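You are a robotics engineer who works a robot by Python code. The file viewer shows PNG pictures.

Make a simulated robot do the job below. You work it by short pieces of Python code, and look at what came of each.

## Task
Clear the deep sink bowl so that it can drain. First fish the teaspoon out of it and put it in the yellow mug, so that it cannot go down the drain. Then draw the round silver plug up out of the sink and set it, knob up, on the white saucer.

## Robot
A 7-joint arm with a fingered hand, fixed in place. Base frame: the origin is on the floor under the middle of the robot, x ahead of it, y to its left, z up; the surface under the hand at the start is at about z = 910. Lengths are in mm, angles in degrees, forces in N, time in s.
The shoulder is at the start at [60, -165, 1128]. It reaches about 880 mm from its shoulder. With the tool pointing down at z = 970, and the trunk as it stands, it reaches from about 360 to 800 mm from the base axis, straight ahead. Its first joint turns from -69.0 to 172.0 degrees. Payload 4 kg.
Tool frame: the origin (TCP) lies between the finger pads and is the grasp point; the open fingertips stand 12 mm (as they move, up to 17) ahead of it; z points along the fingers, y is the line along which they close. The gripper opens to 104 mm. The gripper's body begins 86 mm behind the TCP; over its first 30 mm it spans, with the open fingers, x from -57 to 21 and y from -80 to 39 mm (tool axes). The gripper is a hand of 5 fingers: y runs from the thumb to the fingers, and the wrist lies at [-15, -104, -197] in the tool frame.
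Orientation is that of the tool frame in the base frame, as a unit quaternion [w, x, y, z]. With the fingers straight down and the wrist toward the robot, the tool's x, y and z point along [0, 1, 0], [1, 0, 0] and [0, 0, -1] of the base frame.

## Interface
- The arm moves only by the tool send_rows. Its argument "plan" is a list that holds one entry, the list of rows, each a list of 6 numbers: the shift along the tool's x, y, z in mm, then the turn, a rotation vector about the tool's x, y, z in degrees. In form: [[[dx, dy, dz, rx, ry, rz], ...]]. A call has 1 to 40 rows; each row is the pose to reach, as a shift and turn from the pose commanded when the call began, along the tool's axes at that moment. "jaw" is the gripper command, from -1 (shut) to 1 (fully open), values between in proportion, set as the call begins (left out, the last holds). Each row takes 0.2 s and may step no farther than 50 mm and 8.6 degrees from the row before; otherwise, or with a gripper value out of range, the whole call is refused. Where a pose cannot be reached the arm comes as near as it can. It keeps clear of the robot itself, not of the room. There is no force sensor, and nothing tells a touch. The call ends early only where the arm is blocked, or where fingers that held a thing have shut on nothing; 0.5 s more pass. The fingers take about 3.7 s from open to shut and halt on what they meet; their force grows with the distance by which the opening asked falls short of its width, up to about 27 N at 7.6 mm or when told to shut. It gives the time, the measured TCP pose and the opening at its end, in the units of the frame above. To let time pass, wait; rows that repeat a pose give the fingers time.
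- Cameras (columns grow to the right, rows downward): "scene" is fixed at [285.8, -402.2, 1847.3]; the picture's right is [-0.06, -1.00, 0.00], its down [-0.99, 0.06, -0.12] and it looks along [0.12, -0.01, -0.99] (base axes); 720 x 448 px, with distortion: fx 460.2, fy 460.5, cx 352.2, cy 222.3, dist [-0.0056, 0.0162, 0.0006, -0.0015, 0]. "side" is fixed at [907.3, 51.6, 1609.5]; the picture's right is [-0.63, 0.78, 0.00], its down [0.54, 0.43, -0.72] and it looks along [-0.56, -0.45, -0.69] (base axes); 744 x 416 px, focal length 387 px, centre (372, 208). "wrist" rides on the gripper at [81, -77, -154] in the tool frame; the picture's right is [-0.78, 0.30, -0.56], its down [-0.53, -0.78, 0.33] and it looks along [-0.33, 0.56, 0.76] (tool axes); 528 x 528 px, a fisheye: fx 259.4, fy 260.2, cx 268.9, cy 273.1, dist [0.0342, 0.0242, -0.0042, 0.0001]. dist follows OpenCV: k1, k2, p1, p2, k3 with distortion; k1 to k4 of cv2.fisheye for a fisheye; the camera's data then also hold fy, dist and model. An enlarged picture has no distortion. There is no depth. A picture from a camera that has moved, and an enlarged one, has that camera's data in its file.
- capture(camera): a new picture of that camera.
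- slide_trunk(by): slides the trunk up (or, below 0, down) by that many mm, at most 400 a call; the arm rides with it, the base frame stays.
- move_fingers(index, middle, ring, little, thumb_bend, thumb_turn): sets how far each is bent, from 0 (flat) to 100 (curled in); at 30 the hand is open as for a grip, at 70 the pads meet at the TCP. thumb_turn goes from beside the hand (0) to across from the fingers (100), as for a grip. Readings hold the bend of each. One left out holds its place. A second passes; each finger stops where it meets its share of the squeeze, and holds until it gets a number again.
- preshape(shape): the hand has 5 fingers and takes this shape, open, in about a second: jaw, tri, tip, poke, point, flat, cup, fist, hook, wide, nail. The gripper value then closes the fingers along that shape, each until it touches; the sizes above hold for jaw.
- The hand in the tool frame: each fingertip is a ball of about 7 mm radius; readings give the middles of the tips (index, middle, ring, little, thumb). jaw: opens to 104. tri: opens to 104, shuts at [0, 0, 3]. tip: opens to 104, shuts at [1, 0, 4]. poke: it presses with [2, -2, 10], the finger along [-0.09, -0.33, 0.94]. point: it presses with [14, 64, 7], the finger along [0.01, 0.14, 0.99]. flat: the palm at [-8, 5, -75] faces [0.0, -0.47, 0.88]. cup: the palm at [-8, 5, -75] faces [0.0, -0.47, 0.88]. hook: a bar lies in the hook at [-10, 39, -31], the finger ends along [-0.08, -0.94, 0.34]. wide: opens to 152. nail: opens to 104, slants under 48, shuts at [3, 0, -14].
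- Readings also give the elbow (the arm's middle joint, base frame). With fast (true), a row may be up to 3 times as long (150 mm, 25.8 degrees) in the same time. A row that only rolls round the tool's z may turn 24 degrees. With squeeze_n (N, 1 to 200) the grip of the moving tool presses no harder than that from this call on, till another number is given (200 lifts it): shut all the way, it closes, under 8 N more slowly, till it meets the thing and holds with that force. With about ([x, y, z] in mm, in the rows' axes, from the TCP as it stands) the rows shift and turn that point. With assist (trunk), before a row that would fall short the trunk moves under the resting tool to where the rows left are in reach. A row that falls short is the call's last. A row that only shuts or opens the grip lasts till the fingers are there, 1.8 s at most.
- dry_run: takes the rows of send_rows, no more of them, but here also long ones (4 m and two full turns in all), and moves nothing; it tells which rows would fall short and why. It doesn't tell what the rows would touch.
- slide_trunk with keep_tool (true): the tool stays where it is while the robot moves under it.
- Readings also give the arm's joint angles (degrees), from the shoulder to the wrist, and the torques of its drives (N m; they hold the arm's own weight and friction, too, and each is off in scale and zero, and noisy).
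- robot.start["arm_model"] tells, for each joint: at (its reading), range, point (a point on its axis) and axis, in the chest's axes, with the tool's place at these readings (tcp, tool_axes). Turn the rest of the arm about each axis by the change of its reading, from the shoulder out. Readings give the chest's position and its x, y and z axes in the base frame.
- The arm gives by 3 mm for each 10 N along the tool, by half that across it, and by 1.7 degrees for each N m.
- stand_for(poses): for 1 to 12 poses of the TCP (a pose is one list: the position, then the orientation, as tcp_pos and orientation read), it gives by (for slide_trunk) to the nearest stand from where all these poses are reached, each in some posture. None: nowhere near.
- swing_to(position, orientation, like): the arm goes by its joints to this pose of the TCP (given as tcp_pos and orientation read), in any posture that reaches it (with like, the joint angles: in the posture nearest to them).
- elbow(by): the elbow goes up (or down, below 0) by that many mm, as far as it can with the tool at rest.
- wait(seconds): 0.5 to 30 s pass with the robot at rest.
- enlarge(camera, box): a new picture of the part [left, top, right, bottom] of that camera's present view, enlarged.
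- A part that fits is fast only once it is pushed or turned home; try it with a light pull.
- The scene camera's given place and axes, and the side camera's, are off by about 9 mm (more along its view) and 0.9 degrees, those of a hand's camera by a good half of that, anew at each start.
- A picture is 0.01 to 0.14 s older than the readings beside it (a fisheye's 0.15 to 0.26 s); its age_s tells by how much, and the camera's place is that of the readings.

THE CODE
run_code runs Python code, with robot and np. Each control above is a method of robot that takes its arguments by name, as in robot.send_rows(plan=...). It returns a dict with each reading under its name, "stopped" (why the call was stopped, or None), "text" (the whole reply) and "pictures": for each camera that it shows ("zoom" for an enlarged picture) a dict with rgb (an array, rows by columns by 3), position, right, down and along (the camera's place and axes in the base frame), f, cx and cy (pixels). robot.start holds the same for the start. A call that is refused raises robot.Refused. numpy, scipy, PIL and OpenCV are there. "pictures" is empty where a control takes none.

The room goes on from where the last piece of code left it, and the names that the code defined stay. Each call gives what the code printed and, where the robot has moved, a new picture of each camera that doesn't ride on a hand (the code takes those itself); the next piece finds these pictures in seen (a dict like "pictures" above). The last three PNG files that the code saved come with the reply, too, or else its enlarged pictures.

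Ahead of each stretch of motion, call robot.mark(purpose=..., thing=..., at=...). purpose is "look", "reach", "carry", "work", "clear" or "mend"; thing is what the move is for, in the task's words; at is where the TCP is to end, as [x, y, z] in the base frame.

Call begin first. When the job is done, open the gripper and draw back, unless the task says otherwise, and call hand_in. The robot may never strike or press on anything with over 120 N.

Request:
begin()

```text
The code runs in /workdir/runs/start0.
time: 0.0
tcp_pos: [371.3, -368.1, 1217.9]
orientation: [-0.001, 0.707, 0.707, 0.0]
grip_width: 103.7
shape: jaw
bend: [30.0, 30.0, 30.0, 30.0, 30.0, 97.0]
fingertips: [[5.7, 57.7, 3.3], [-11.3, 59.1, 3.9], [-27.7, 58.9, 0.4], [-42.9, 57.2, -18.9], [0.2, -58.9, 2.2]]
joint angles: [28.2, 108.4, 14.4, 109.7, 108.7, -88.6, 23.2]
joint torques: [4.78, 8.21, 4.06, -3.41, -0.34, 0.72, 0.05]
elbow: [21.8, -489.2, 1236.6]
trunk travel left (down, up): [-623.0, 287.0]
chest position: [1.5, -4.4, 1128.0]
chest axes: [[1.0, -0.0002, -0.0007], [0.0002, 1.0, 0.0038], [0.0007, -0.0038, 1.0]]
at 0 s; pictures: scene, side
```

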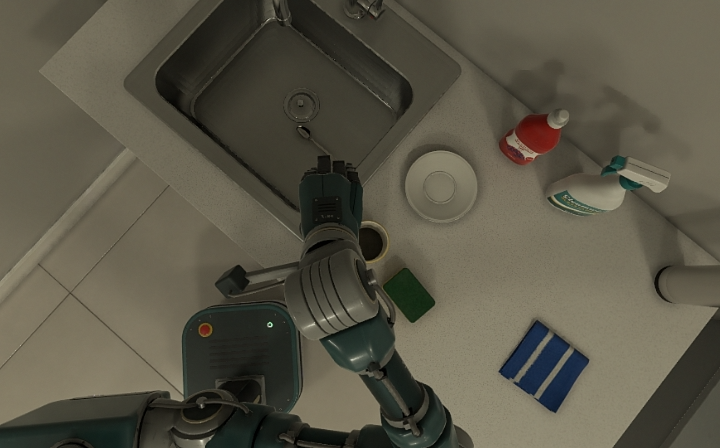

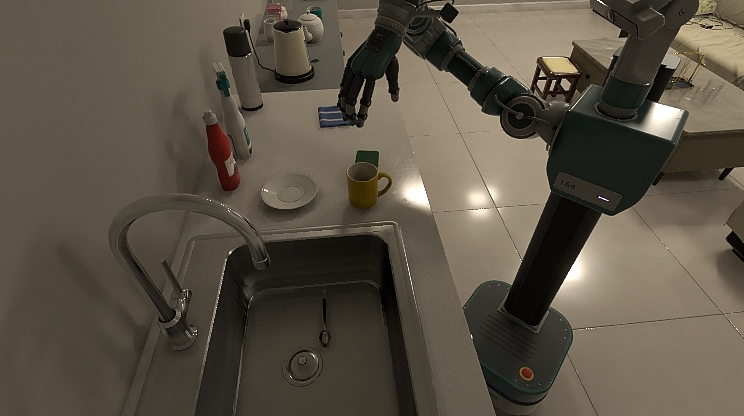

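```python
import json
from PIL import Image
print({k:v for k,v in robot.start.items() if k not in ('pictures','text')})
print({c:{k:v for k,v in p.items() if k!='rgb'} for c,p in robot.start['pictures'].items()})
z1=robot.enlarge(camera='scene',box=[260,70,380,170])
z2=robot.enlarge(camera='side',box=[265,285,375,395])
w=robot.capture(camera='wrist')
for z in (z1,z2,w):
    print({c:{k:(v if k!='rgb' else v.shape) for k,v in p.items()} for c,p in z['pictures'].items()})
Image.fromarray(z1['pictures']['zoom']['rgb']).save('z1.png')
Image.fromarray(z2['pictures']['zoom']['rgb']).save('z2.png')
Image.fromarray(w['pictures']['wrist']['rgb']).save('w.png')
```

```text
{'stopped': None, 'time': 0.0, 'tcp_pos': [371.3, -368.1, 1217.9], 'orientation': [-0.001, 0.707, 0.707, 0.0], 'grip_width': 103.7, 'shape': 'jaw', 'bend': [30.0, 30.0, 30.0, 30.0, 30.0, 97.0], 'fingertips': [[5.7, 57.7, 3.3], [-11.3, 59.1, 3.9], [-27.7, 58.9, 0.4], [-42.9, 57.2, -18.9], [0.2, -58.9, 2.2]], 'joint angles': [28.2, 108.4, 14.4, 109.7, 108.7, -88.6, 23.2], 'joint torques': [4.78, 8.21, 4.06, -3.41, -0.34, 0.72, 0.05], 'elbow': [21.8, -489.2, 1236.6], 'trunk travel left (down, up)': [-623.0, 287.0], 'chest position': [1.5, -4.4, 1128.0], 'chest axes': [[1.0, -0.0002, -0.0007], [0.0002, 1.0, 0.0038], [0.0007, -0.0038, 1.0]], 'arm_model': {'at': [28.18, 108.38, 14.45, 109.75, 108.69, -88.64, 23.16], 'range': [[-66.0, 170.0], [-23.0, 147.0], [-147.0, 147.0], [2.0, 144.0], [-164.0, 164.0], [-115.0, 115.0], [-172.0, 172.0]], 'point': [[59.2, -90.7, 0.3], [59.2, -160.7, 0.6], [43.9, -257.3, 29.3], [23.3, -481.3, 109.6], [102.1, -458.0, 173.9], [264.9, -371.6, 289.6], [298.0, -371.9, 245.7]], 'axis': [[0.0, -1.0, 0.0038], [-0.8811, -0.0018, -0.4729], [-0.1492, -0.9479, 0.2815], [-0.6544, 0.3081, 0.6905],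 [0.7481, 0.3968, 0.5319], [0.314, -0.9178, 0.243], [0.6022, -0.0053, -0.7983]], 'slides': [False, False, False, False, False, False, False], 'tcp': [369.4, -357.9, 92.4], 'tool_axes': [[-0.0001, 1.0, -0.0067], [1.0, 0.0001, 0.0005], [0.0005, -0.0067, -1.0]]}}
{'scene': {'position': array([ 285.8, -402.2, 1847.3]), 'right': array([-0.0647, -0.9979,  0.    ]), 'down': array([-0.9912,  0.0643, -0.1153]), 'along': array([ 0.1151, -0.0075, -0.9933]), 'f': 460.2, 'cx': 352.2, 'cy': 222.3, 'fy': 460.5, 'dist': array([-0.0056,  0.0162,  0.0006, -0.0015,  0.    ]), 'model': 'radial', 'age_s': 0.101}, 'wrist': {'position': array([ 294.8, -285.7, 1372.4]), 'right': array([ 0.2965, -0.7756,  0.5573]), 'down': array([-0.7764, -0.5355, -0.3322]), 'along': array([ 0.5561, -0.3342, -0.7609]), 'f': 259.4, 'cx': 268.9, 'cy': 273.1, 'fy': 260.2, 'dist': array([ 0.0342,  0.0242, -0.0042,  0.0001]), 'model': 'fisheye', 'age_s': 0.179}, 'side': {'position': array([ 907.3,   51.6, 1609.5]), 'right': array([-0.6252,  0.7805,  0.    ]), 'down': array([ 0.539 ,  0.4317, -0.7232]), 'along': array([-0.5645, -0.4521, -0.6906]), 'f': 386.9, 'cx': 372.0, 'cy': 208.0, 'age_s': 0.121}}
{'zoom': {'position': array([ 285.8, -402.2, 1847.3]), 'right': array([-0.0647, -0.9979,  0.    ]), 'down': array([-0.9912,  0.0643, -0.1153]), 'along': array([ 0.1151, -0.0075, -0.9933]), 'f': 2067.6, 'cx': 504.1, 'cy': 684.6, 'age_s': 0.101, 'rgb': (450, 720, 3)}}
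{'zoom': {'position': array([ 907.3,   51.6, 1609.5]), 'right': array([-0.6252,  0.7805,  0.    ]), 'down': array([ 0.539 ,  0.4317, -0.7232]), 'along': array([-0.5645, -0.4521, -0.6906]), 'f': 1463.2, 'cx': 568.7, 'cy': -291.2, 'age_s': 0.121, 'rgb': (416, 744, 3)}}
{'wrist': {'position': array([ 294.8, -285.7, 1372.4]), 'right': array([ 0.2965, -0.7756,  0.5573]), 'down': array([-0.7764, -0.5355, -0.3322]), 'along': array([ 0.5561, -0.3342, -0.7609]), 'f': 259.4, 'cx': 268.9, 'cy': 273.1, 'fy': 260.2, 'dist': array([ 0.0342,  0.0242, -0.0042,  0.0001]), 'model': 'fisheye', 'age_s': 0.179, 'rgb': (528, 528, 3)}}
at 0 s; pictures: z1.png, z2.png, w.png
```

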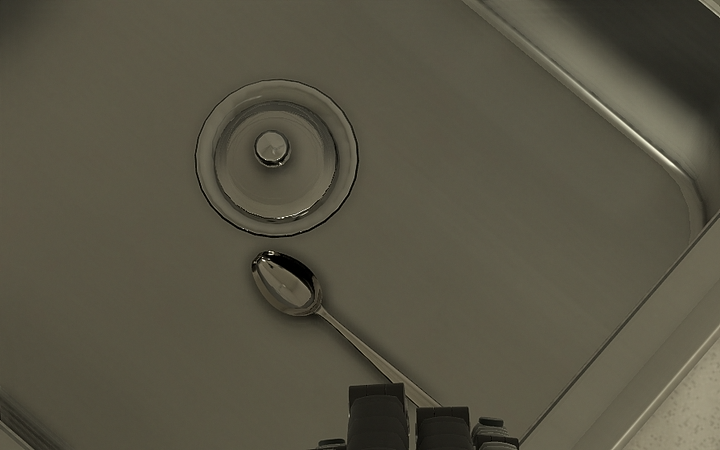

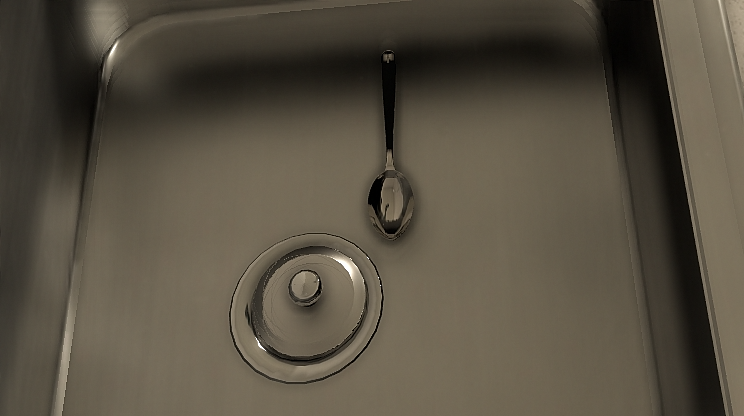

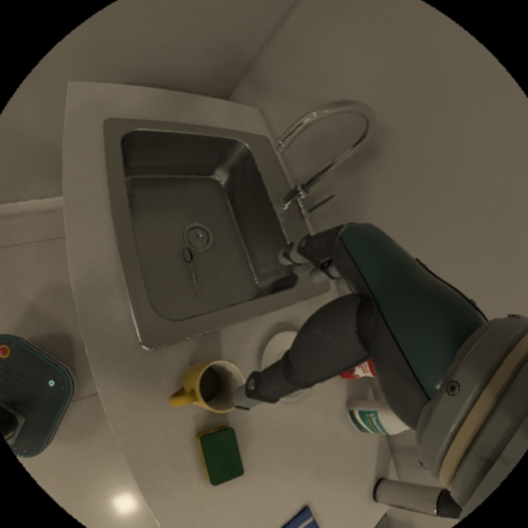

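```python
import cv2
from scipy.spatial.transform import Rotation as Rot
np.set_printoptions(precision=2,suppress=True)
def ray(p,u,v):
    if p.get('model')=='fisheye':
        K=np.array([[p['f'],0,p['cx']],[0,p['fy'],p['cy']],[0,0,1.]])
        x,y=cv2.fisheye.undistortPoints(np.array([[[u,v]]],float),K,np.array(p['dist'],float))[0,0]
    elif p.get('model')=='radial':
        K=np.array([[p['f'],0,p['cx']],[0,p['fy'],p['cy']],[0,0,1.]])
        x,y=cv2.undistortPoints(np.array([[[u,v]]],float),K,np.array(p['dist'],float))[0,0]
    else:
        x,y=(u-p['cx'])/p['f'],(v-p['cy'])/p.get('fy',p['f'])
    d=x*np.array(p['right'])+y*np.array(p['down'])+np.array(p['along'])
    return np.array(p['position'],float),d/np.linalg.norm(d)
def proj(p,P):
    P=np.atleast_2d(np.array(P,float))-p['position']
    c=np.stack([P@p['right'],P@p['down'],P@p['along']],1)
    K=np.array([[p['f'],0,p['cx']],[0,p.get('fy',p['f']),p['cy']],[0,0,1.]])
    if p.get('model')=='fisheye':
        return cv2.fisheye.projectPoints(c[None],np.zeros(3),np.zeros(3),K,np.array(p['dist'],float))[0][0]
    d=np.array(p['dist'],float) if p.get('model')=='radial' else None
    return cv2.projectPoints(c,np.zeros(3),np.zeros(3),K,d)[0][:,0]
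def tri(*rays):
    A=np.zeros((3,3));b=np.zeros(3)
    for o,d in rays:
        M=np.eye(3)-np.outer(d,d);A+=M;b+=M@o
    P=np.linalg.solve(A,b)
    return P,[round(float(np.linalg.norm(np.cross(P-o,d))),1) for o,d in rays]
def onz(r,z):
    o,d=r;return o+d*(z-o[2])/d[2]
Z1=z1['pictures']['zoom'];Z2=z2['pictures']['zoom'];W0=w['pictures']['wrist']
S0=robot.start['pictures']['scene'];D0=robot.start['pictures']['side']
print('knob',tri(ray(Z1,272,146),ray(Z2,305,285)))
print('drain',tri(ray(Z1,277,158),ray(Z2,306,308)))
print('spoon tip',tri(ray(Z1,258,253),ray(Z2,392,240)))
print('spoon neck',tri(ray(Z1,321,311),ray(Z2,390,169)))
def zoom(cam,box,fn=None):
    z=robot.enlarge(camera=cam,box=box)['pictures']['zoom']
    if fn: Image.fromarray(z['rgb']).save(fn)
    return z
Z3=zoom('wrist',[150,205,250,305],'z3.png')
Z4=zoom('side',[250,140,410,230],'z4.png')
Z5=zoom('scene',[330,140,530,280],'z5.png')
print({k:v for k,v in Z3.items() if k!='rgb'})
```

```text
knob (array([ 705.07, -305.43,  785.93]), [0.1, 0.1])
drain (array([ 708.13, -305.63,  760.84]), [0.1, 0.1])
spoon tip (array([ 650.51, -292.28,  771.81]), [1.7, 1.7])
spoon neck (array([ 616.99, -324.89,  771.54]), [0.9, 0.9])
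{'position': array([ 294.8, -285.7, 1372.4]), 'right': array([ 0.3 , -0.78,  0.56]), 'down': array([-0.78, -0.54, -0.33]), 'along': array([ 0.56, -0.33, -0.76]), 'f': 1238.0, 'cx': 618.5, 'cy': 359.2, 'age_s': 0.179}
at 0 s; pictures: z3.png, z4.png, z5.png
```

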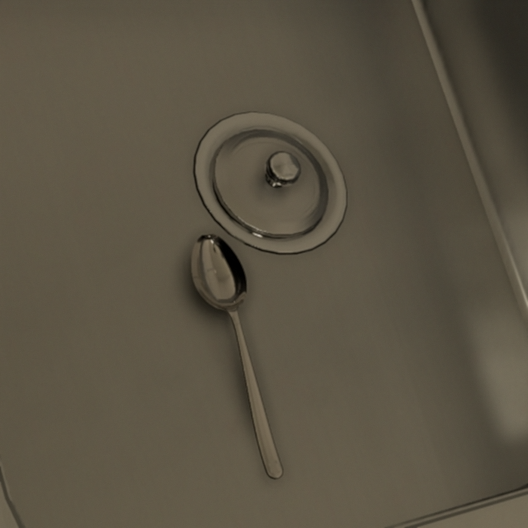

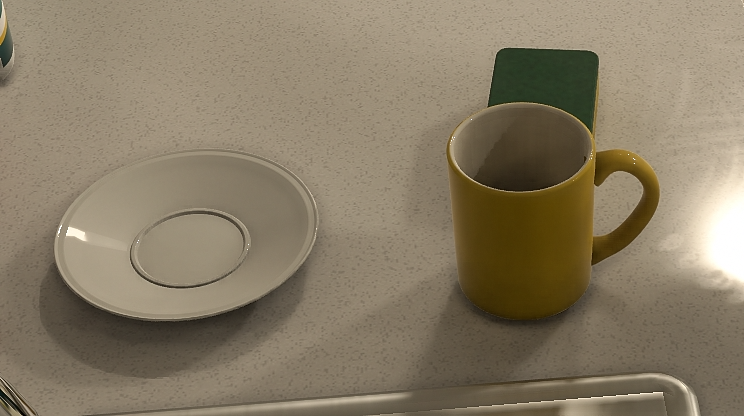

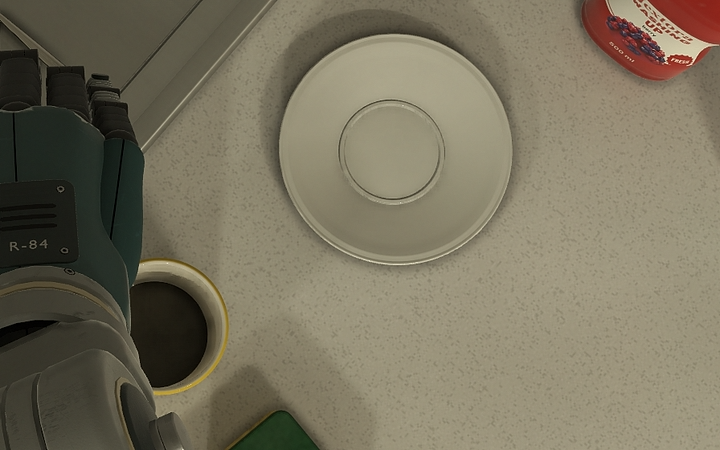

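```python
print('knob',tri(ray(Z1,272,146),ray(Z2,305,285),ray(Z3,285,166)),tri(ray(Z2,305,285),ray(Z3,285,166)))
print('drain',tri(ray(Z1,277,158),ray(Z2,306,308),ray(Z3,270,182)))
print('spoon tip',tri(ray(Z1,258,253),ray(Z2,392,240),ray(Z3,206,235)))
print('spoon neck',tri(ray(Z1,321,311),ray(Z2,390,169),ray(Z3,232,310)))
print('spoon end',tri(ray(Z2,389,50),ray(Z3,277,478)))
print('saucer',tri(ray(Z4,191,248),ray(Z5,392,151)))
Z6=zoom('wrist',[150,320,320,490],'z6.png')
Z7=zoom('side',[100,180,460,416],'z7.png')
Z8=zoom('scene',[110,0,470,260],'z8.png')
```

```text
knob (array([ 704.83, -308.8 ,  783.3 ]), [3.7, 2.2, 5.5]) (array([ 704.61, -311.34,  780.19]), [3.5, 3.5])
drain (array([ 707.84, -308.65,  757.85]), [3.5, 1.6, 4.8])
spoon tip (array([ 649.91, -295.39,  768.37]), [3.4, 3.4, 5.0])
spoon neck (array([ 616.95, -327.41,  770.89]), [2.0, 2.9, 4.5])
spoon end (array([ 550.98, -393.17,  761.98]), [3.4, 3.4])
saucer (array([ 449.83, -588.59,  938.6 ]), [1.6, 1.6])
at 0 s; pictures: z6.png, z7.png, z8.png
```

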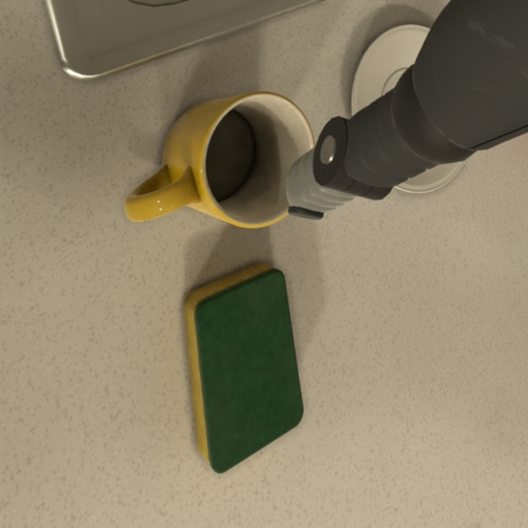

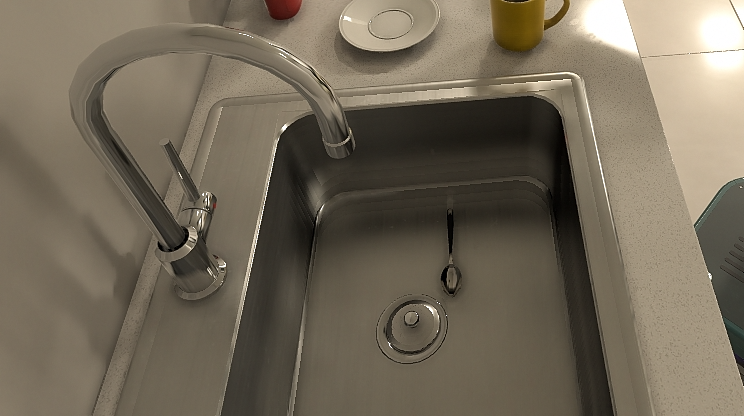

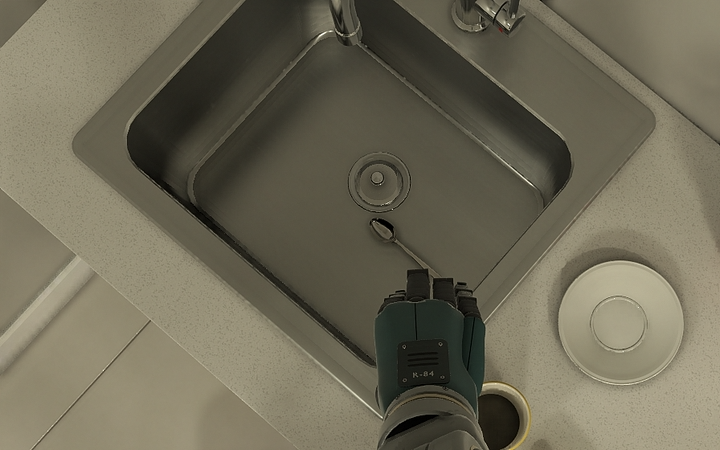

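```python
Z9=zoom('side',[320,60,420,135],'z9.png')
Z10=zoom('wrist',[225,225,345,345],'z10.png')
Z11=zoom('wrist',[90,80,380,370],'z11.png')
```

```text
at 0 s; pictures: z9.png, z10.png, z11.png
```

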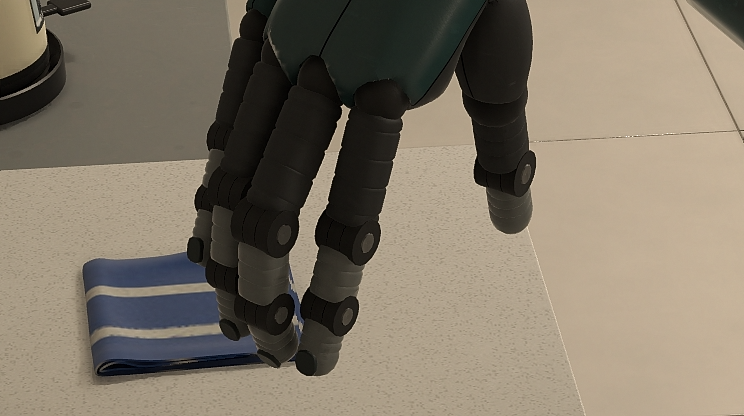

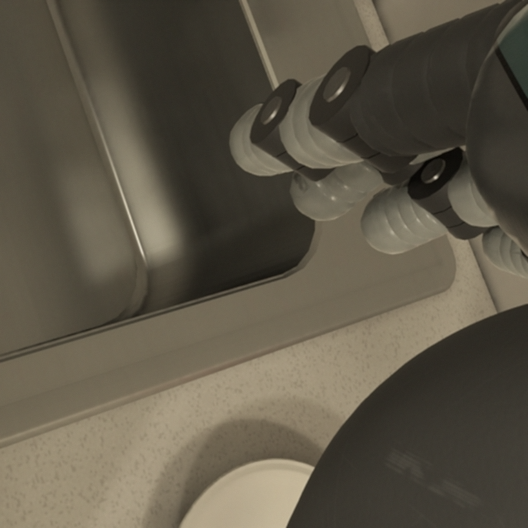

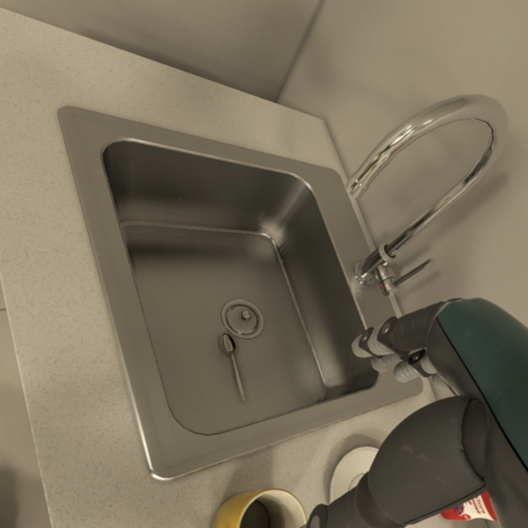

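```python
def Rq(q): return Rot.from_quat([q[1],q[2],q[3],q[0]]).as_matrix()
def qR(R):
    x,y,z,w_=Rot.from_matrix(R).as_quat();return [w_,x,y,z]
st=robot.start
P0=np.array(st['tcp_pos']);R0=Rq(st['orientation'])
tips=np.array(st['fingertips'])@R0.T+P0
print(proj(Z9,tips));print(proj(Z10,tips));print(proj(Z6,tips))
# high-res tiles of each camera
def tiles(cam,boxes): return [zoom(cam,b) for b in boxes]
T_scene=tiles('scene',[[x,y,x+180,y+112] for x in (20,180,340,500) for y in (0,100,200,310)])
T_side=tiles('side',[[x,y,x+186,y+104] for x in (130,300) for y in (70,150,230,312)])
T_w0=tiles('wrist',[[x,y,x+130,y+130] for x in (50,160,270) for y in (70,180,290,398)])
def ortho(T,z,x0=100,x1=1100,y0=-1000,y1=250,s=1.0):
    xs=np.arange(x1,x0,-s);ys=np.arange(y1,y0,-s)
    X,Y=np.meshgrid(xs,ys,indexing='ij')
    P=np.stack([X,Y,np.full_like(X,z)],-1).astype(float)
    out=np.zeros(X.shape+(3,),np.uint8);best=np.full(X.shape,-1.)
    for p in T:
        Q=P-p['position'];a=Q@p['along']
        u=Q@p['right']/a*p['f']+p['cx'];v=Q@p['down']/a*p['f']+p['cy']
        h,w_=p['rgb'].shape[:2]
        m=np.minimum(np.minimum(u,w_-1-u),np.minimum(v,h-1-v));m[a<=0]=-5
        im=cv2.remap(p['rgb'],u.astype(np.float32),v.astype(np.float32),cv2.INTER_LINEAR)
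        k=(m>0)&(m>best);out[k]=im[k];best[k]=m[k]
    return out
for n,T in (('a',T_scene),('b',T_side),('c',T_w0)):
    Image.fromarray(ortho(T,910)).save(f'o_{n}.png')
```

```text
[[312.28 377.31]
 [271.82 363.87]
 [235.93 338.98]
 [203.27 273.02]
 [502.91 236.85]]
[[246.81 156.96]
 [308.82 198.12]
 [376.82 235.24]
 [495.57 251.63]
 [ 62.82 785.64]]
[[ 395.68 -128.82]
 [ 427.21 -107.89]
 [ 461.79  -89.01]
 [ 522.18  -80.68]
 [ 302.12  190.87]]
at 0 s; pictures: o_a.png, o_b.png, o_c.png
```

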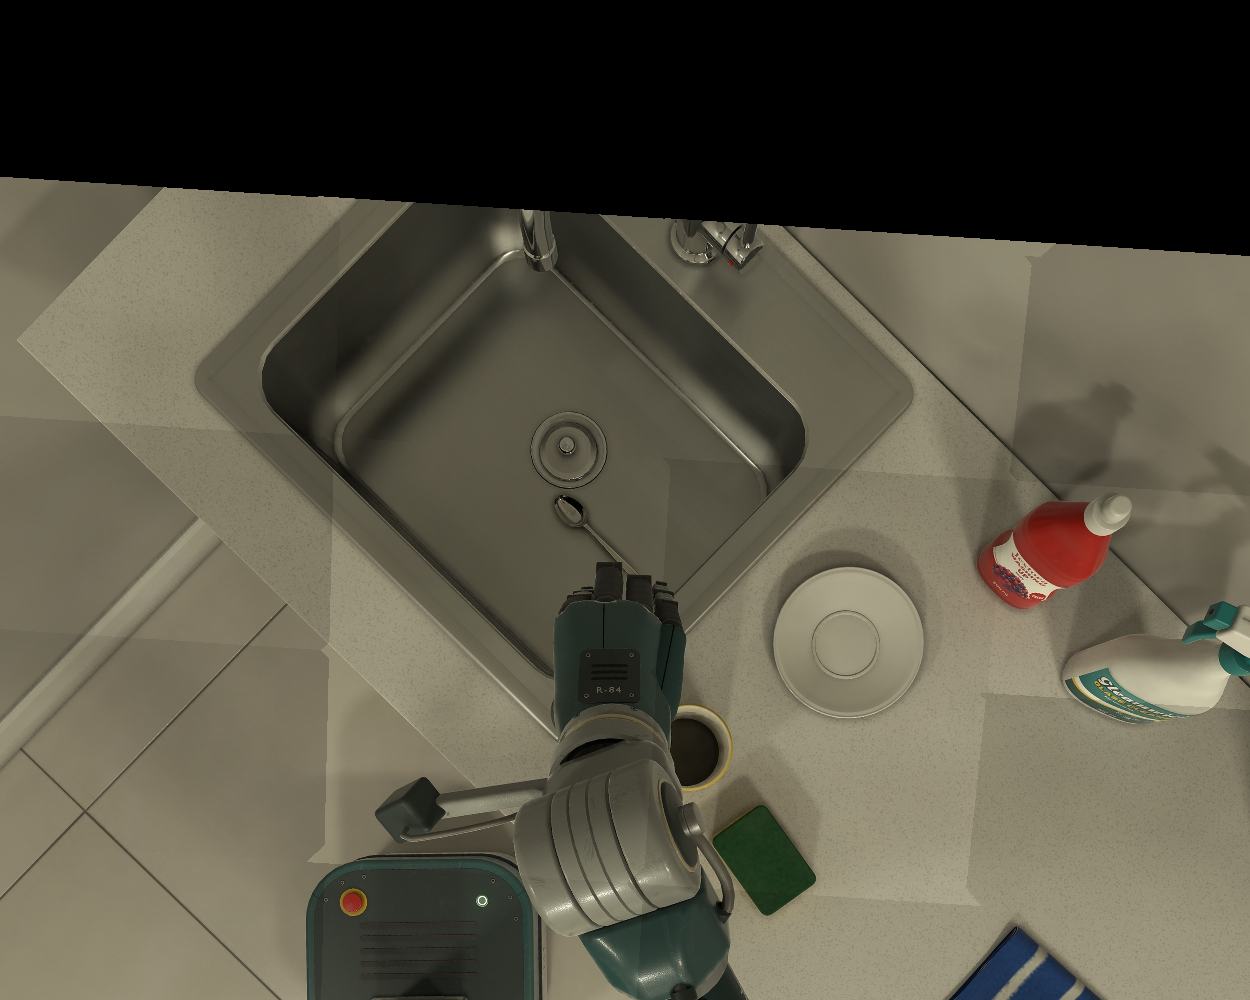

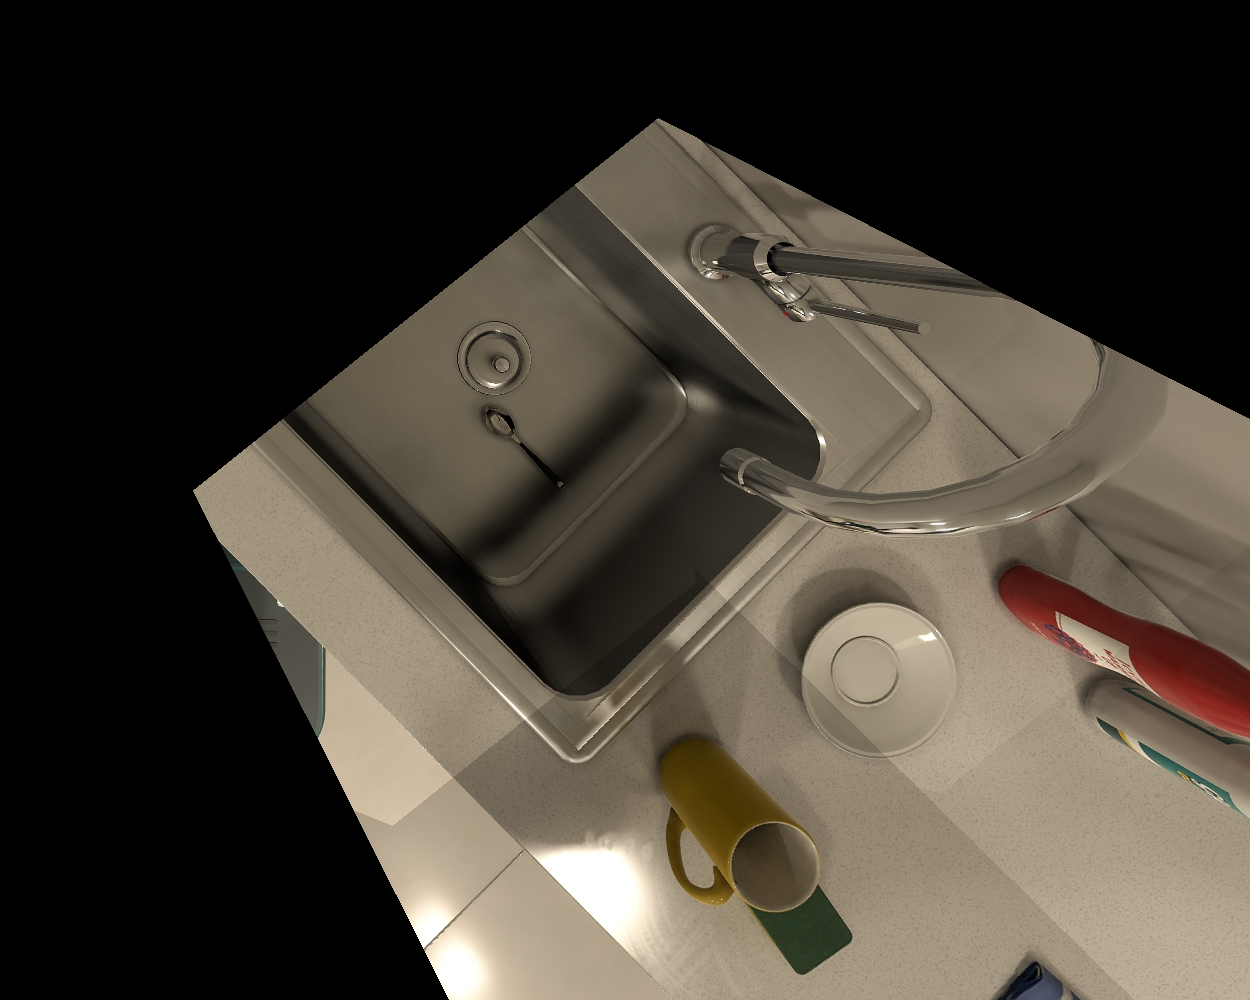

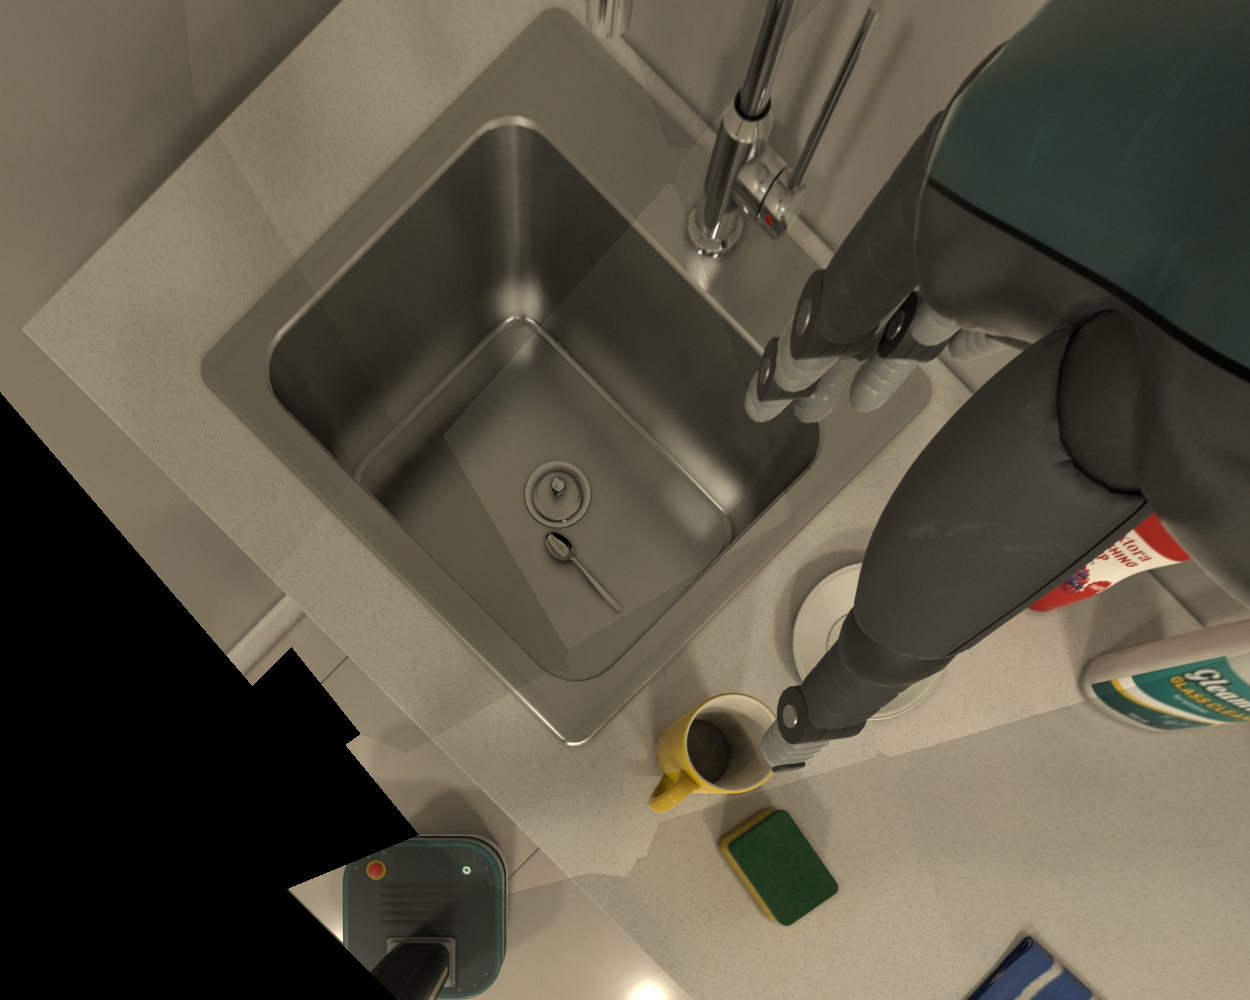

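```python
from scipy.optimize import least_squares
CP={'a':S0['position'],'b':D0['position'],'c':W0['position']}
def oray(c,u,v,z=910):
    d=np.array([1100-v,250-u,z])-CP[c];return (c,d/np.linalg.norm(d))
def zr(c,p,u,v): return (c,ray(p,u,v)[1])
obs={
'corner':[oray('a',18,341),oray('c',24,328)],
'drain':[zr('a',Z1,277,158),zr('b',Z2,306,308),zr('c',Z3,270,182)],
'knob':[zr('a',Z1,272,146),zr('b',Z2,305,285),zr('c',Z3,285,166)],
'stip':[zr('a',Z1,258,253),zr('b',Z2,392,240),zr('c',Z3,206,235)],
'sneck':[zr('a',Z1,321,311),zr('b',Z2,390,169),zr('c',Z3,232,310)],
'send':[zr('b',Z2,389,50),zr('c',Z3,277,478)],
'saucer':[zr('b',Z4,191,248),zr('a',Z5,392,151)],
'sp1':[oray('a',815,879),oray('b',852,937),oray('c',838,887)],
'sp2':[oray('a',768,915),oray('b',803,974),oray('c',786,925)],
'sp3':[oray('a',762,805),oray('c',779,810)],
'skR':[oray('a',913,393),oray('b',931,411),oray('c',932,392)],
'skB':[oray('b',577,764),oray('c',574,747)],
'skL':[oray('a',195,380),oray('c',201,369)],
'red':[oray('a',731,264),oray('b',787,315),oray('c',768,220)],
'estop':[oray('a',352,902),oray('c',376,870),zr('b',D0,526,373)],
'led':[oray('a',482,901),oray('b',279,604),oray('c',467,870)],
'towel':[oray('a',1016,928),oray('b',1035,963),oray('c',1029,939)],
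}
known=[(tips[0],zr('b',Z9,317,356)),(tips[1],zr('b',Z9,278,345)),(tips[4],zr('b',Z9,510,213)),
 (tips[0],zr('c',Z10,266,140)),(tips[1],zr('c',Z10,322,189)),(tips[2],zr('c',Z10,394,221))]
names=list(obs);cams='abc'
sig={'a':(6,0.55),'b':(6,0.55),'c':(3.5,0.33)}
def corr(x,c,d):
    i=cams.index(c)*6
    return CP[c]+x[i:i+3],Rot.from_rotvec(np.radians(x[i+3:i+6])).apply(d)
def res(x):
    r=[]
    for i,c in enumerate(cams):
        r+=list(x[6*i:6*i+3]/sig[c][0])+list(x[6*i+3:6*i+6]/sig[c][1])
    for j,n in enumerate(names):
        P=x[18+3*j:21+3*j]
        for c,d in obs[n]:
            o,dd=corr(x,c,d);v=P-o;r+=list(np.cross(v/np.linalg.norm(v),dd)/0.0012)
        if n=='corner': r.append((P[2]-910)/4)
        if n in('skR','skB','skL'): r.append((P[2]-911)/4)
    for P,(c,d) in known:
        o,dd=corr(x,c,d);r+=list(np.cross(P-o,dd)/1.2)
    return np.array(r)
x0=np.concatenate([np.zeros(18)]+[tri(*[(CP[c],d) for c,d in obs[n]])[0] for n in names])
sol=least_squares(res,x0,loss='soft_l1');XB=sol.x
print(sol.cost,XB[:18].reshape(3,6))
for j,n in enumerate(names): print(n,tri(*[corr(XB,c,d) for c,d in obs[n]]))
def C(cd): return corr(XB,*cd)
print('spout',tri(C(oray('a',542,258)),C(oray('b',735,465)),C(oray('c',606,25))))
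print('mug rim',tri(C(oray('a',690,748)),C(oray('b',775,866)),C(oray('c',733,743))))
print('lever',tri(C(oray('b',924,328)),C(oray('c',875,8))))
for u,v in [(300,320),(470,140),(560,150),(740,332),(790,490),(620,667),(530,660),(300,425)]:
    print(onz(C(oray('c',u,v)),912))
```

```text
16.458646921409354 [[ 0.98  0.61  8.84 -0.23  0.44 -0.82]
 [-3.55  2.06 -2.44 -0.13 -0.71  0.17]
 [-1.88 -0.03 -2.08  0.16  0.27  0.02]]
corner (array([762.05, 221.84, 912.6 ]), [0.4, 0.4])
drain (array([ 712.26, -312.89,  739.29]), [0.2, 0.6, 0.8])
knob (array([ 709.12, -312.95,  765.62]), [0.1, 0.2, 0.2])
stip (array([ 653.34, -299.02,  750.14]), [1.8, 1.1, 0.8])
sneck (array([ 619.8 , -331.58,  752.13]), [1.0, 0.4, 0.9])
send (array([ 553.76, -396.92,  744.21]), [0.2, 0.2])
saucer (array([ 446.95, -601.02,  918.3 ]), [0.3, 0.3])
sp1 (array([ 214.99, -563.32,  943.16]), [0.7, 0.2, 0.6])
sp2 (array([ 180.04, -516.88,  942.35]), [0.3, 0.8, 0.7])
sp3 (array([ 286.83, -513.25,  934.95]), [0.4, 0.4])
skR (array([ 698.15, -673.84,  912.8 ]), [0.9, 0.5, 0.9])
skB (array([ 348.96, -323.01,  909.94]), [0.6, 0.6])
skL (array([720.19,  45.45, 913.94]), [0.2, 0.2])
red (array([ 800.7 , -487.29,  964.8 ]), [0.7, 1.0, 0.6])
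estop (array([130.86, 107.09, 246.98]), [2.2, 1.4, 1.3])
led (array([ 128.04, -111.79,  243.5 ]), [1.6, 5.0, 3.5])
towel (array([ 159.43, -770.39,  913.81]), [0.2, 0.2, 0.4])
spout (array([ 719.98, -323.9 , 1114.78]), [0.1, 0.5, 0.5])
mug rim (array([ 339.96, -439.91, 1006.02]), [0.2, 0.1, 0.2])
lever (array([ 807.98, -505.11, 1068.5 ]), [0.9, 0.9])
[770.02 -51.46 912.  ]
[ 946.01 -219.52  912.  ]
[ 935.9  -308.16  912.  ]
[ 757.09 -485.58  912.  ]
[ 601.82 -535.21  912.  ]
[ 427.54 -367.78  912.  ]
[ 434.51 -278.74  912.  ]
[666.69 -51.24 912.  ]
at 0 s; pictures: none, as the robot has not moved
```

```python
from scipy.spatial.transform import Slerp
from scipy.special import comb
CMD=[P0.copy(),R0.copy()]
def Rz(a): return Rot.from_euler('z',a,degrees=True).as_matrix()
RD=np.array([[0,1,0],[1,0,0],[0,0,-1.]]).T
def Rdown(h): return Rz(h)@RD      # h = heading of tool y
def bez(pts,t):
    pts=np.array(pts,float);n=len(pts)-1;t=np.atleast_1d(t)
    return sum(comb(n,i)*((1-t)**(n-i)*t**i)[:,None]*pts[i] for i in range(n+1))
def sm(t): t=np.clip(t,0,1);return t*t*(3-2*t)
def path(pts,R1,vmax=40,wmax=7,rwin=(0,1),start=None,ramp=3,rfun=None):
    Ps,Rs=start or CMD
    tt=np.linspace(0,1,801);B=bez([Ps]+list(pts),tt)
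    s=np.r_[0,np.cumsum(np.linalg.norm(np.diff(B,axis=0),axis=1))]
    sn=s/s[-1] if s[-1]>1e-6 else tt
    f=sm((sn-rwin[0])/(rwin[1]-rwin[0]))
    sl=Slerp([0,1],Rot.from_matrix([Rs,R1]));RR=sl(f) if rfun is None else Rot.from_matrix([rfun(a) for a in f])
    da=np.degrees((RR[:-1].inv()*RR[1:]).magnitude())
    c=np.r_[0,np.cumsum(np.maximum(np.diff(s)/vmax,da/wmax)+1e-9)]
    n=1
    while True:
        k=np.arange(n);v=np.minimum(1,np.minimum(k+1,n-k)/ramp)
        if v.sum()>=c[-1]-1e-5:break
        n+=1
    cs=np.cumsum(v)/v.sum()*c[-1]
    idx=[int(np.argmin(abs(c-a))) for a in cs];idx[-1]=800
    return [(B[i],RR[i].as_matrix()) for i in idx]
def rows(poses):
    P,R=CMD
    return [[round(float(a),3) for a in np.r_[R.T@(p-P),np.degrees(Rot.from_matrix(R.T@r).as_rotvec())]] for p,r in poses]
LAST=[st]
def show(r):
    for k in ('stopped','time','tcp_pos','orientation','grip_width','bend','fingertips','joint angles','joint torques','elbow','chest position'): print(k,r.get(k))
def go(poses,**kw):
    r=robot.send_rows(plan=[rows(poses)],**kw)
    CMD[0],CMD[1]=np.array(poses[-1][0],float),poses[-1][1].copy()
    LAST[0]=r;show(r)
    print('err',np.array(r['tcp_pos'])-CMD[0],np.degrees(Rot.from_matrix(Rq(r['orientation'])@CMD[1].T).as_rotvec()))
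    if r['stopped']: print(r['text'])
    return r
def dry(poses): 
    r=robot.dry_run(plan=[rows(poses)]);print(r['text']);return r
AM=st['arm_model']
def fk(q,chest=None):
    chest=np.array(st['chest position'] if chest is None else chest);A=np.array(st['chest axes']).T
    R=np.eye(3);t=np.zeros(3);pts=[]
    for i in range(7):
        p=np.array(AM['point'][i]);a=np.array(AM['axis'][i]);a=a/np.linalg.norm(a)
        pts.append(chest+A@(R@p+t))
        Ri=Rot.from_rotvec(a*np.radians(q[i]-AM['at'][i])).as_matrix()
        t=t+R@(p-Ri@p);R=R@Ri
    return chest+A@(R@np.array(AM['tcp'])+t),A@R@np.array(AM['tool_axes']).T,np.array(pts)
RG=np.array(AM['range'])
def ik(P,R,q0,chest=None):
    def f(q):
        p,r,_=fk(q,chest)
        return np.r_[p-P,3*np.degrees(Rot.from_matrix(r@R.T).as_rotvec()),0.03*(q-q0)]
    s=least_squares(f,np.clip(q0,RG[:,0]+.1,RG[:,1]-.1),bounds=(RG[:,0],RG[:,1]))
    return s.x,np.linalg.norm(s.fun[:6])
def follow(poses,q=None,chest=None,every=2):
    q=np.array(LAST[0]['joint angles'] if q is None else q,float)
    if chest is None: chest=LAST[0]['chest position']
    for i,(p,r) in enumerate(poses):
        q,e=ik(p,r,q,chest);pts=fk(q,chest)[2]
        if i%every==0 or i==len(poses)-1: print(i,p.round(),q.round(),round(e,1),'elb',pts[3].round(),'wr',pts[5].round())
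    return q
print(fk(st['joint angles']))
RS=Rdown(-45.3)
p1=path([[578,-372,1120],[578,-372,1000],[578,-372,830]],RS,rwin=(0,0.75))
q1=follow(p1);dry(p1+[(np.array([578,-372,733.]),RS)])
def Rmug(h,tilt,roll=0): return Rdown(h)@Rot.from_euler('y',-tilt,degrees=True).as_matrix()@Rot.from_euler('x',roll,degrees=True).as_matrix()
for h in (0,30,60,90):
    Rm=Rmug(h,62)
    print('h',h,Rm[:,0])
    p2=path([[578,-372,1050],[450,-400,1150],[340,-440,1130]],Rm,rwin=(0.2,1),start=p1[-1])
    follow(p2+[(np.array([340,-440,1025.]),Rm)],q1,every=6)
```

```text
(array([ 371.05, -362.91, 1218.9 ]), array([[ 0.,  1.,  0.],
       [ 1., -0., -0.],
       [-0.,  0., -1.]]), array([[  60.68,  -95.11, 1127.91],
       [  60.67, -165.11, 1127.95],
       [  45.34, -261.81, 1156.32],
       [  24.7 , -486.09, 1235.83],
       [ 103.59, -463.15, 1300.15],
       [ 266.6 , -377.44, 1416.07],
       [ 299.68, -377.57, 1372.16]]))
0 [ 383. -368. 1212.] [ 26. 108.  14. 109. 108. -87.  22.] 0.0 elb [  29. -486. 1237.] wr [ 279. -383. 1410.]
2 [ 437. -369. 1182.] [ 13. 113.  16. 107. 105. -76.  27.] 0.0 elb [  49. -476. 1266.] wr [ 331. -375. 1379.]
4 [ 494. -370. 1137.] [ -2. 120.  16. 105.  98. -65.  43.] 0.0 elb [  87. -456. 1303.] wr [ 390. -355. 1334.]
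6 [ 537. -371. 1083.] [-16. 128.  17. 103.  92. -59.  63.] 0.0 elb [ 137. -431. 1326.] wr [ 439. -332. 1280.]
8 [ 564. -372. 1014.] [-29. 133.  17. 101.  85. -55.  83.] 0.0 elb [ 192. -409. 1327.] wr [ 476. -314. 1211.]
10 [ 575. -372.  941.] [-40. 135.  17. 100.  77. -51.  96.] 0.0 elb [ 233. -399. 1305.] wr [ 491. -308. 1139.]
12 [ 578. -372.  867.] [-51. 136.  17.  99.  68. -47. 106.] 0.0 elb [ 266. -396. 1271.] wr [ 494. -308. 1064.]
14 [ 578. -372.  830.] [-56. 137.  18.  97.  63. -45. 111.] 0.0 elb [ 281. -394. 1251.] wr [ 494. -308. 1027.]
would fall short: row 16 (row 16: joint 1, 2 at its end (1 is at the shoulder); short by 18.0 mm and 0.0 degrees; another posture of the arm reaches the last pose; with assist the robot looks for a place from which the rows are in reach)
fingertips at the last pose, as now bent (base frame): [[623.0, -407.0, 731.0], [611.0, -420.0, 730.0], [599.0, -432.0, 734.0], [587.0, -441.0, 753.0], [536.0, -329.0, 731.0]]
h 0 [ 0.    0.47 -0.88]
0 [ 578. -372.  843.] [-54. 136.  18.  98.  65. -46. 110.] 0.0 elb [ 275. -395. 1258.] wr [ 494. -308. 1040.]
6 [ 530. -383. 1030.] [-24. 138.  13. 109.  78. -61.  79.] 0.0 elb [ 183. -389. 1354.] wr [ 452. -283. 1214.]
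12 [ 436. -409. 1117.] [ -1. 145.   1. 129.  67. -66.  55.] 0.0 elb [  87. -362. 1404.] wr [ 345. -252. 1249.]
17 [ 340. -440. 1025.] [  3. 132. -18. 144.  41. -76.  54.] 27.6 elb [  69. -423. 1350.] wr [ 273. -281. 1147.]
h 30 [-0.23  0.41 -0.88]
0 [ 578. -372.  843.] [-54. 136.  18.  98.  65. -46. 110.] 0.0 elb [ 275. -395. 1258.] wr [ 494. -308. 1040.]
6 [ 534. -382. 1023.] [-22. 135.  10. 112.  71. -56.  80.] 0.0 elb [ 170. -402. 1347.] wr [ 435. -293. 1203.]
12 [ 464. -401. 1102.] [  6. 137.  -8. 131.  55. -49.  53.] 0.0 elb [  53. -399. 1376.] wr [ 323. -293. 1238.]
18 [ 340. -440. 1130.] [ 50. 147. -46. 144.  55. -24.   5.] 3.9 elb [-144. -362. 1316.] wr [ 168. -352. 1240.]
19 [ 340. -440. 1025.] [ 67. 133. -75. 144.  35. -28.   2.] 23.2 elb [-137. -428. 1216.] wr [ 172. -380. 1143.]
h 60 [-0.41  0.23 -0.88]
0 [ 578. -372.  843.] [-54. 136.  18.  98.  65. -46. 110.] 0.0 elb [ 275. -395. 1258.] wr [ 494. -308. 1040.]
6 [ 539. -381. 1014.] [-21. 132.   9. 113.  66. -52.  83.] 0.0 elb [ 162. -415. 1335.] wr [ 426. -304. 1191.]
12 [ 486. -395. 1084.] [ 10. 131. -15. 129.  46. -36.  57.] 0.0 elb [  43. -424. 1348.] wr [ 322. -330. 1220.]
18 [ 403. -419. 1128.] [ 39. 143. -47. 132.  24.   6.  32.] 0.0 elb [ -94. -380. 1342.] wr [ 208. -408. 1237.]
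22 [ 340. -440. 1025.] [ 65. 139. -82. 134.  -8.  14.  28.] 0.0 elb [-158. -404. 1231.] wr [ 143. -447. 1131.]
h 90 [-0.47  0.   -0.88]
0 [ 578. -372.  843.] [-54. 136.  18.  98.  65. -46. 110.] 0.0 elb [ 275. -395. 1258.] wr [ 494. -308. 1040.]
6 [ 544. -380. 1004.] [-22. 129.   8. 114.  62. -49.  85.] 0.0 elb [ 159. -426. 1324.] wr [ 422. -313. 1179.]
12 [ 504. -390. 1066.] [ 11. 126. -19. 126.  40. -27.  62.] 0.0 elb [  44. -445. 1321.] wr [ 328. -358. 1200.]
18 [ 452. -404. 1109.] [ 34. 131. -45. 123.  20.  14.  42.] 0.0 elb [ -48. -431. 1311.] wr [ 259. -441. 1216.]
24 [ 352. -436. 1132.] [ 50. 135. -60. 111.   6.  58.  20.] 0.0 elb [-108. -417. 1283.] wr [ 184. -539. 1237.]
26 [ 340. -440. 1025.] [ 55. 130. -78. 114.   3.  53.   5.] 0.0 elb [-105. -437. 1248.] wr [ 173. -544. 1131.]
at 0 s; pictures: scene, side
```

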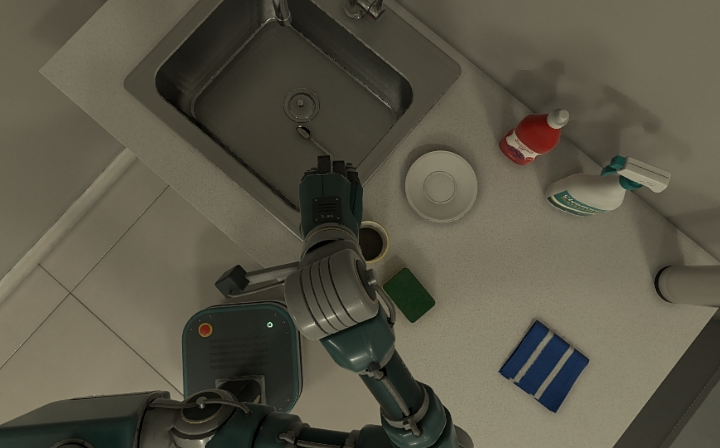

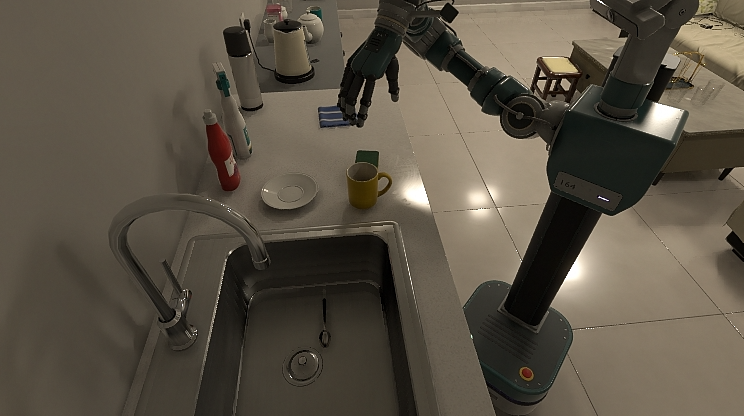

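```python
PG=np.array([578,-372,731.])
def dtxt(poses): return robot.dry_run(plan=[rows(poses)])['text'].split('\n')[0]
for pts,rw in (([[578,-372,1120],[578,-372,1000],[578,-372,830]],(0,.75)),([[578,-372,1200],[578,-372,1100],[578,-372,830]],(0,.4)),([[560,-372,1050],[578,-372,950],[578,-372,830]],(0.3,1))):
    p=path(pts,RS,rwin=rw);p+=path([PG],RS,vmax=20,start=p[-1]);print(len(p),dtxt(p))
print(robot.stand_for(poses=[list(PG)+qR(RS)])['text'])
def family(P,R,chest=None,qs=None):
    q=np.array(qs if qs is not None else [-56,137,18,97,63,-45,111.])
    for j3 in (30,20,10,0,-10,-20,-30,-45,-60):
        def f(q):
            p,r,_=fk(q,chest);return np.r_[p-P,3*np.degrees(Rot.from_matrix(r@R.T).as_rotvec()),q[2]-j3]
        s=least_squares(f,q);q=s.x;print(q.round(),round(s.cost,1),fk(q,chest)[2][3].round())
def family2(P,R,chest=None,qs=None,zs=(1250,1200,1150,1100,1050,1000)):
    q=np.array(qs if qs is not None else [-56,137,18,97,63,-45,111.])
    for z in zs:
        def f(q):
            p,r,pt=fk(q,chest);return np.r_[p-P,3*np.degrees(Rot.from_matrix(r@R.T).as_rotvec()),pt[3][2]-z]
        s=least_squares(f,q);q=s.x;print(q.round(),round(s.cost,1),fk(q,chest)[2][3].round())
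family2(PG,RS)
print();family2(np.array([710,-313,750.]),Rdown(-20))
print();family2(P0,R0,qs=st['joint angles'])
```

```text
22 would fall short: row 21, 22 (row 21: joint 1, 2 at its end (1 is at the shoulder); short by 14.0 mm and 0.0 degrees; another posture of the arm reaches the last pose; with assist the robot looks for a place from which the rows are in reach)
24 would fall short: row 23, 24 (row 23: joint 1, 2 at its end (1 is at the shoulder); short by 15.0 mm and 0.0 degrees; another posture of the arm reaches the last pose; with assist the robot looks for a place from which the rows are in reach)
21 would fall short: row 20, 21 (row 20: joint 1, 2 at its end (1 is at the shoulder); short by 15.0 mm and 0.0 degrees; another posture of the arm reaches the last pose; with assist the robot looks for a place from which the rows are in reach)
by: 0.0
[-67. 163.  -7.  92.  48. -20. 155.] 203.8 [ 367. -269. 1236.]
[-71. 144.  14.  89.  54. -37. 129.] 0.0 [ 331. -359. 1200.]
[-81. 130.  38.  89.  49. -50. 114.] 0.0 [ 289. -417. 1150.]
[-95. 123.  62.  89.  43. -58. 103.] 0.0 [ 258. -441. 1100.]
[-114.  120.   89.   89.   37.  -65.   94.] 0.0 [ 233. -449. 1050.]
[-133.  122.  116.   89.   31.  -71.   84.] 0.0 [ 212. -442. 1000.]

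[-71. 168.  -4.  73.  52.  -6. 134.] 1127.0 [ 381. -239. 1218.]
[-76. 167.  -3.  65. -80.   4. 266.] 103.1 [ 387. -240. 1191.]
[-83. 150.  30.  61. -99.  24. 254.] 0.0 [ 361. -325. 1150.]
[ -94.  141.   60.   61. -115.   37.  246.] 0.0 [ 335. -365. 1100.]
[-107.  138.   87.   61. -127.   46.  238.] 0.0 [ 315. -377. 1050.]
[-120.  140.  113.   61. -138.   54.  228.] 0.0 [ 300. -370. 1000.]

[ 31. 112.   8. 109. 112. -85.  21.] 0.0 [   9. -479. 1250.]
[ 15. 100.  34. 109. 103. -98.  25.] 0.0 [  59. -498. 1200.]
[ -85.  100.  145.  109.   93. -113.   27.] 0.0 [ 128. -498. 1150.]
[-104.  126.  184.  109.   71. -141.   22.] 0.0 [ 258. -441. 1100.]
[-110.  133.  195.  114.   62. -145.   16.] 456.1 [ 280. -419. 1069.]
[-119.  131.  203.  118.   66. -138.   17.] 1881.8 [ 260. -426. 1037.]
at 0 s; pictures: scene, side
```

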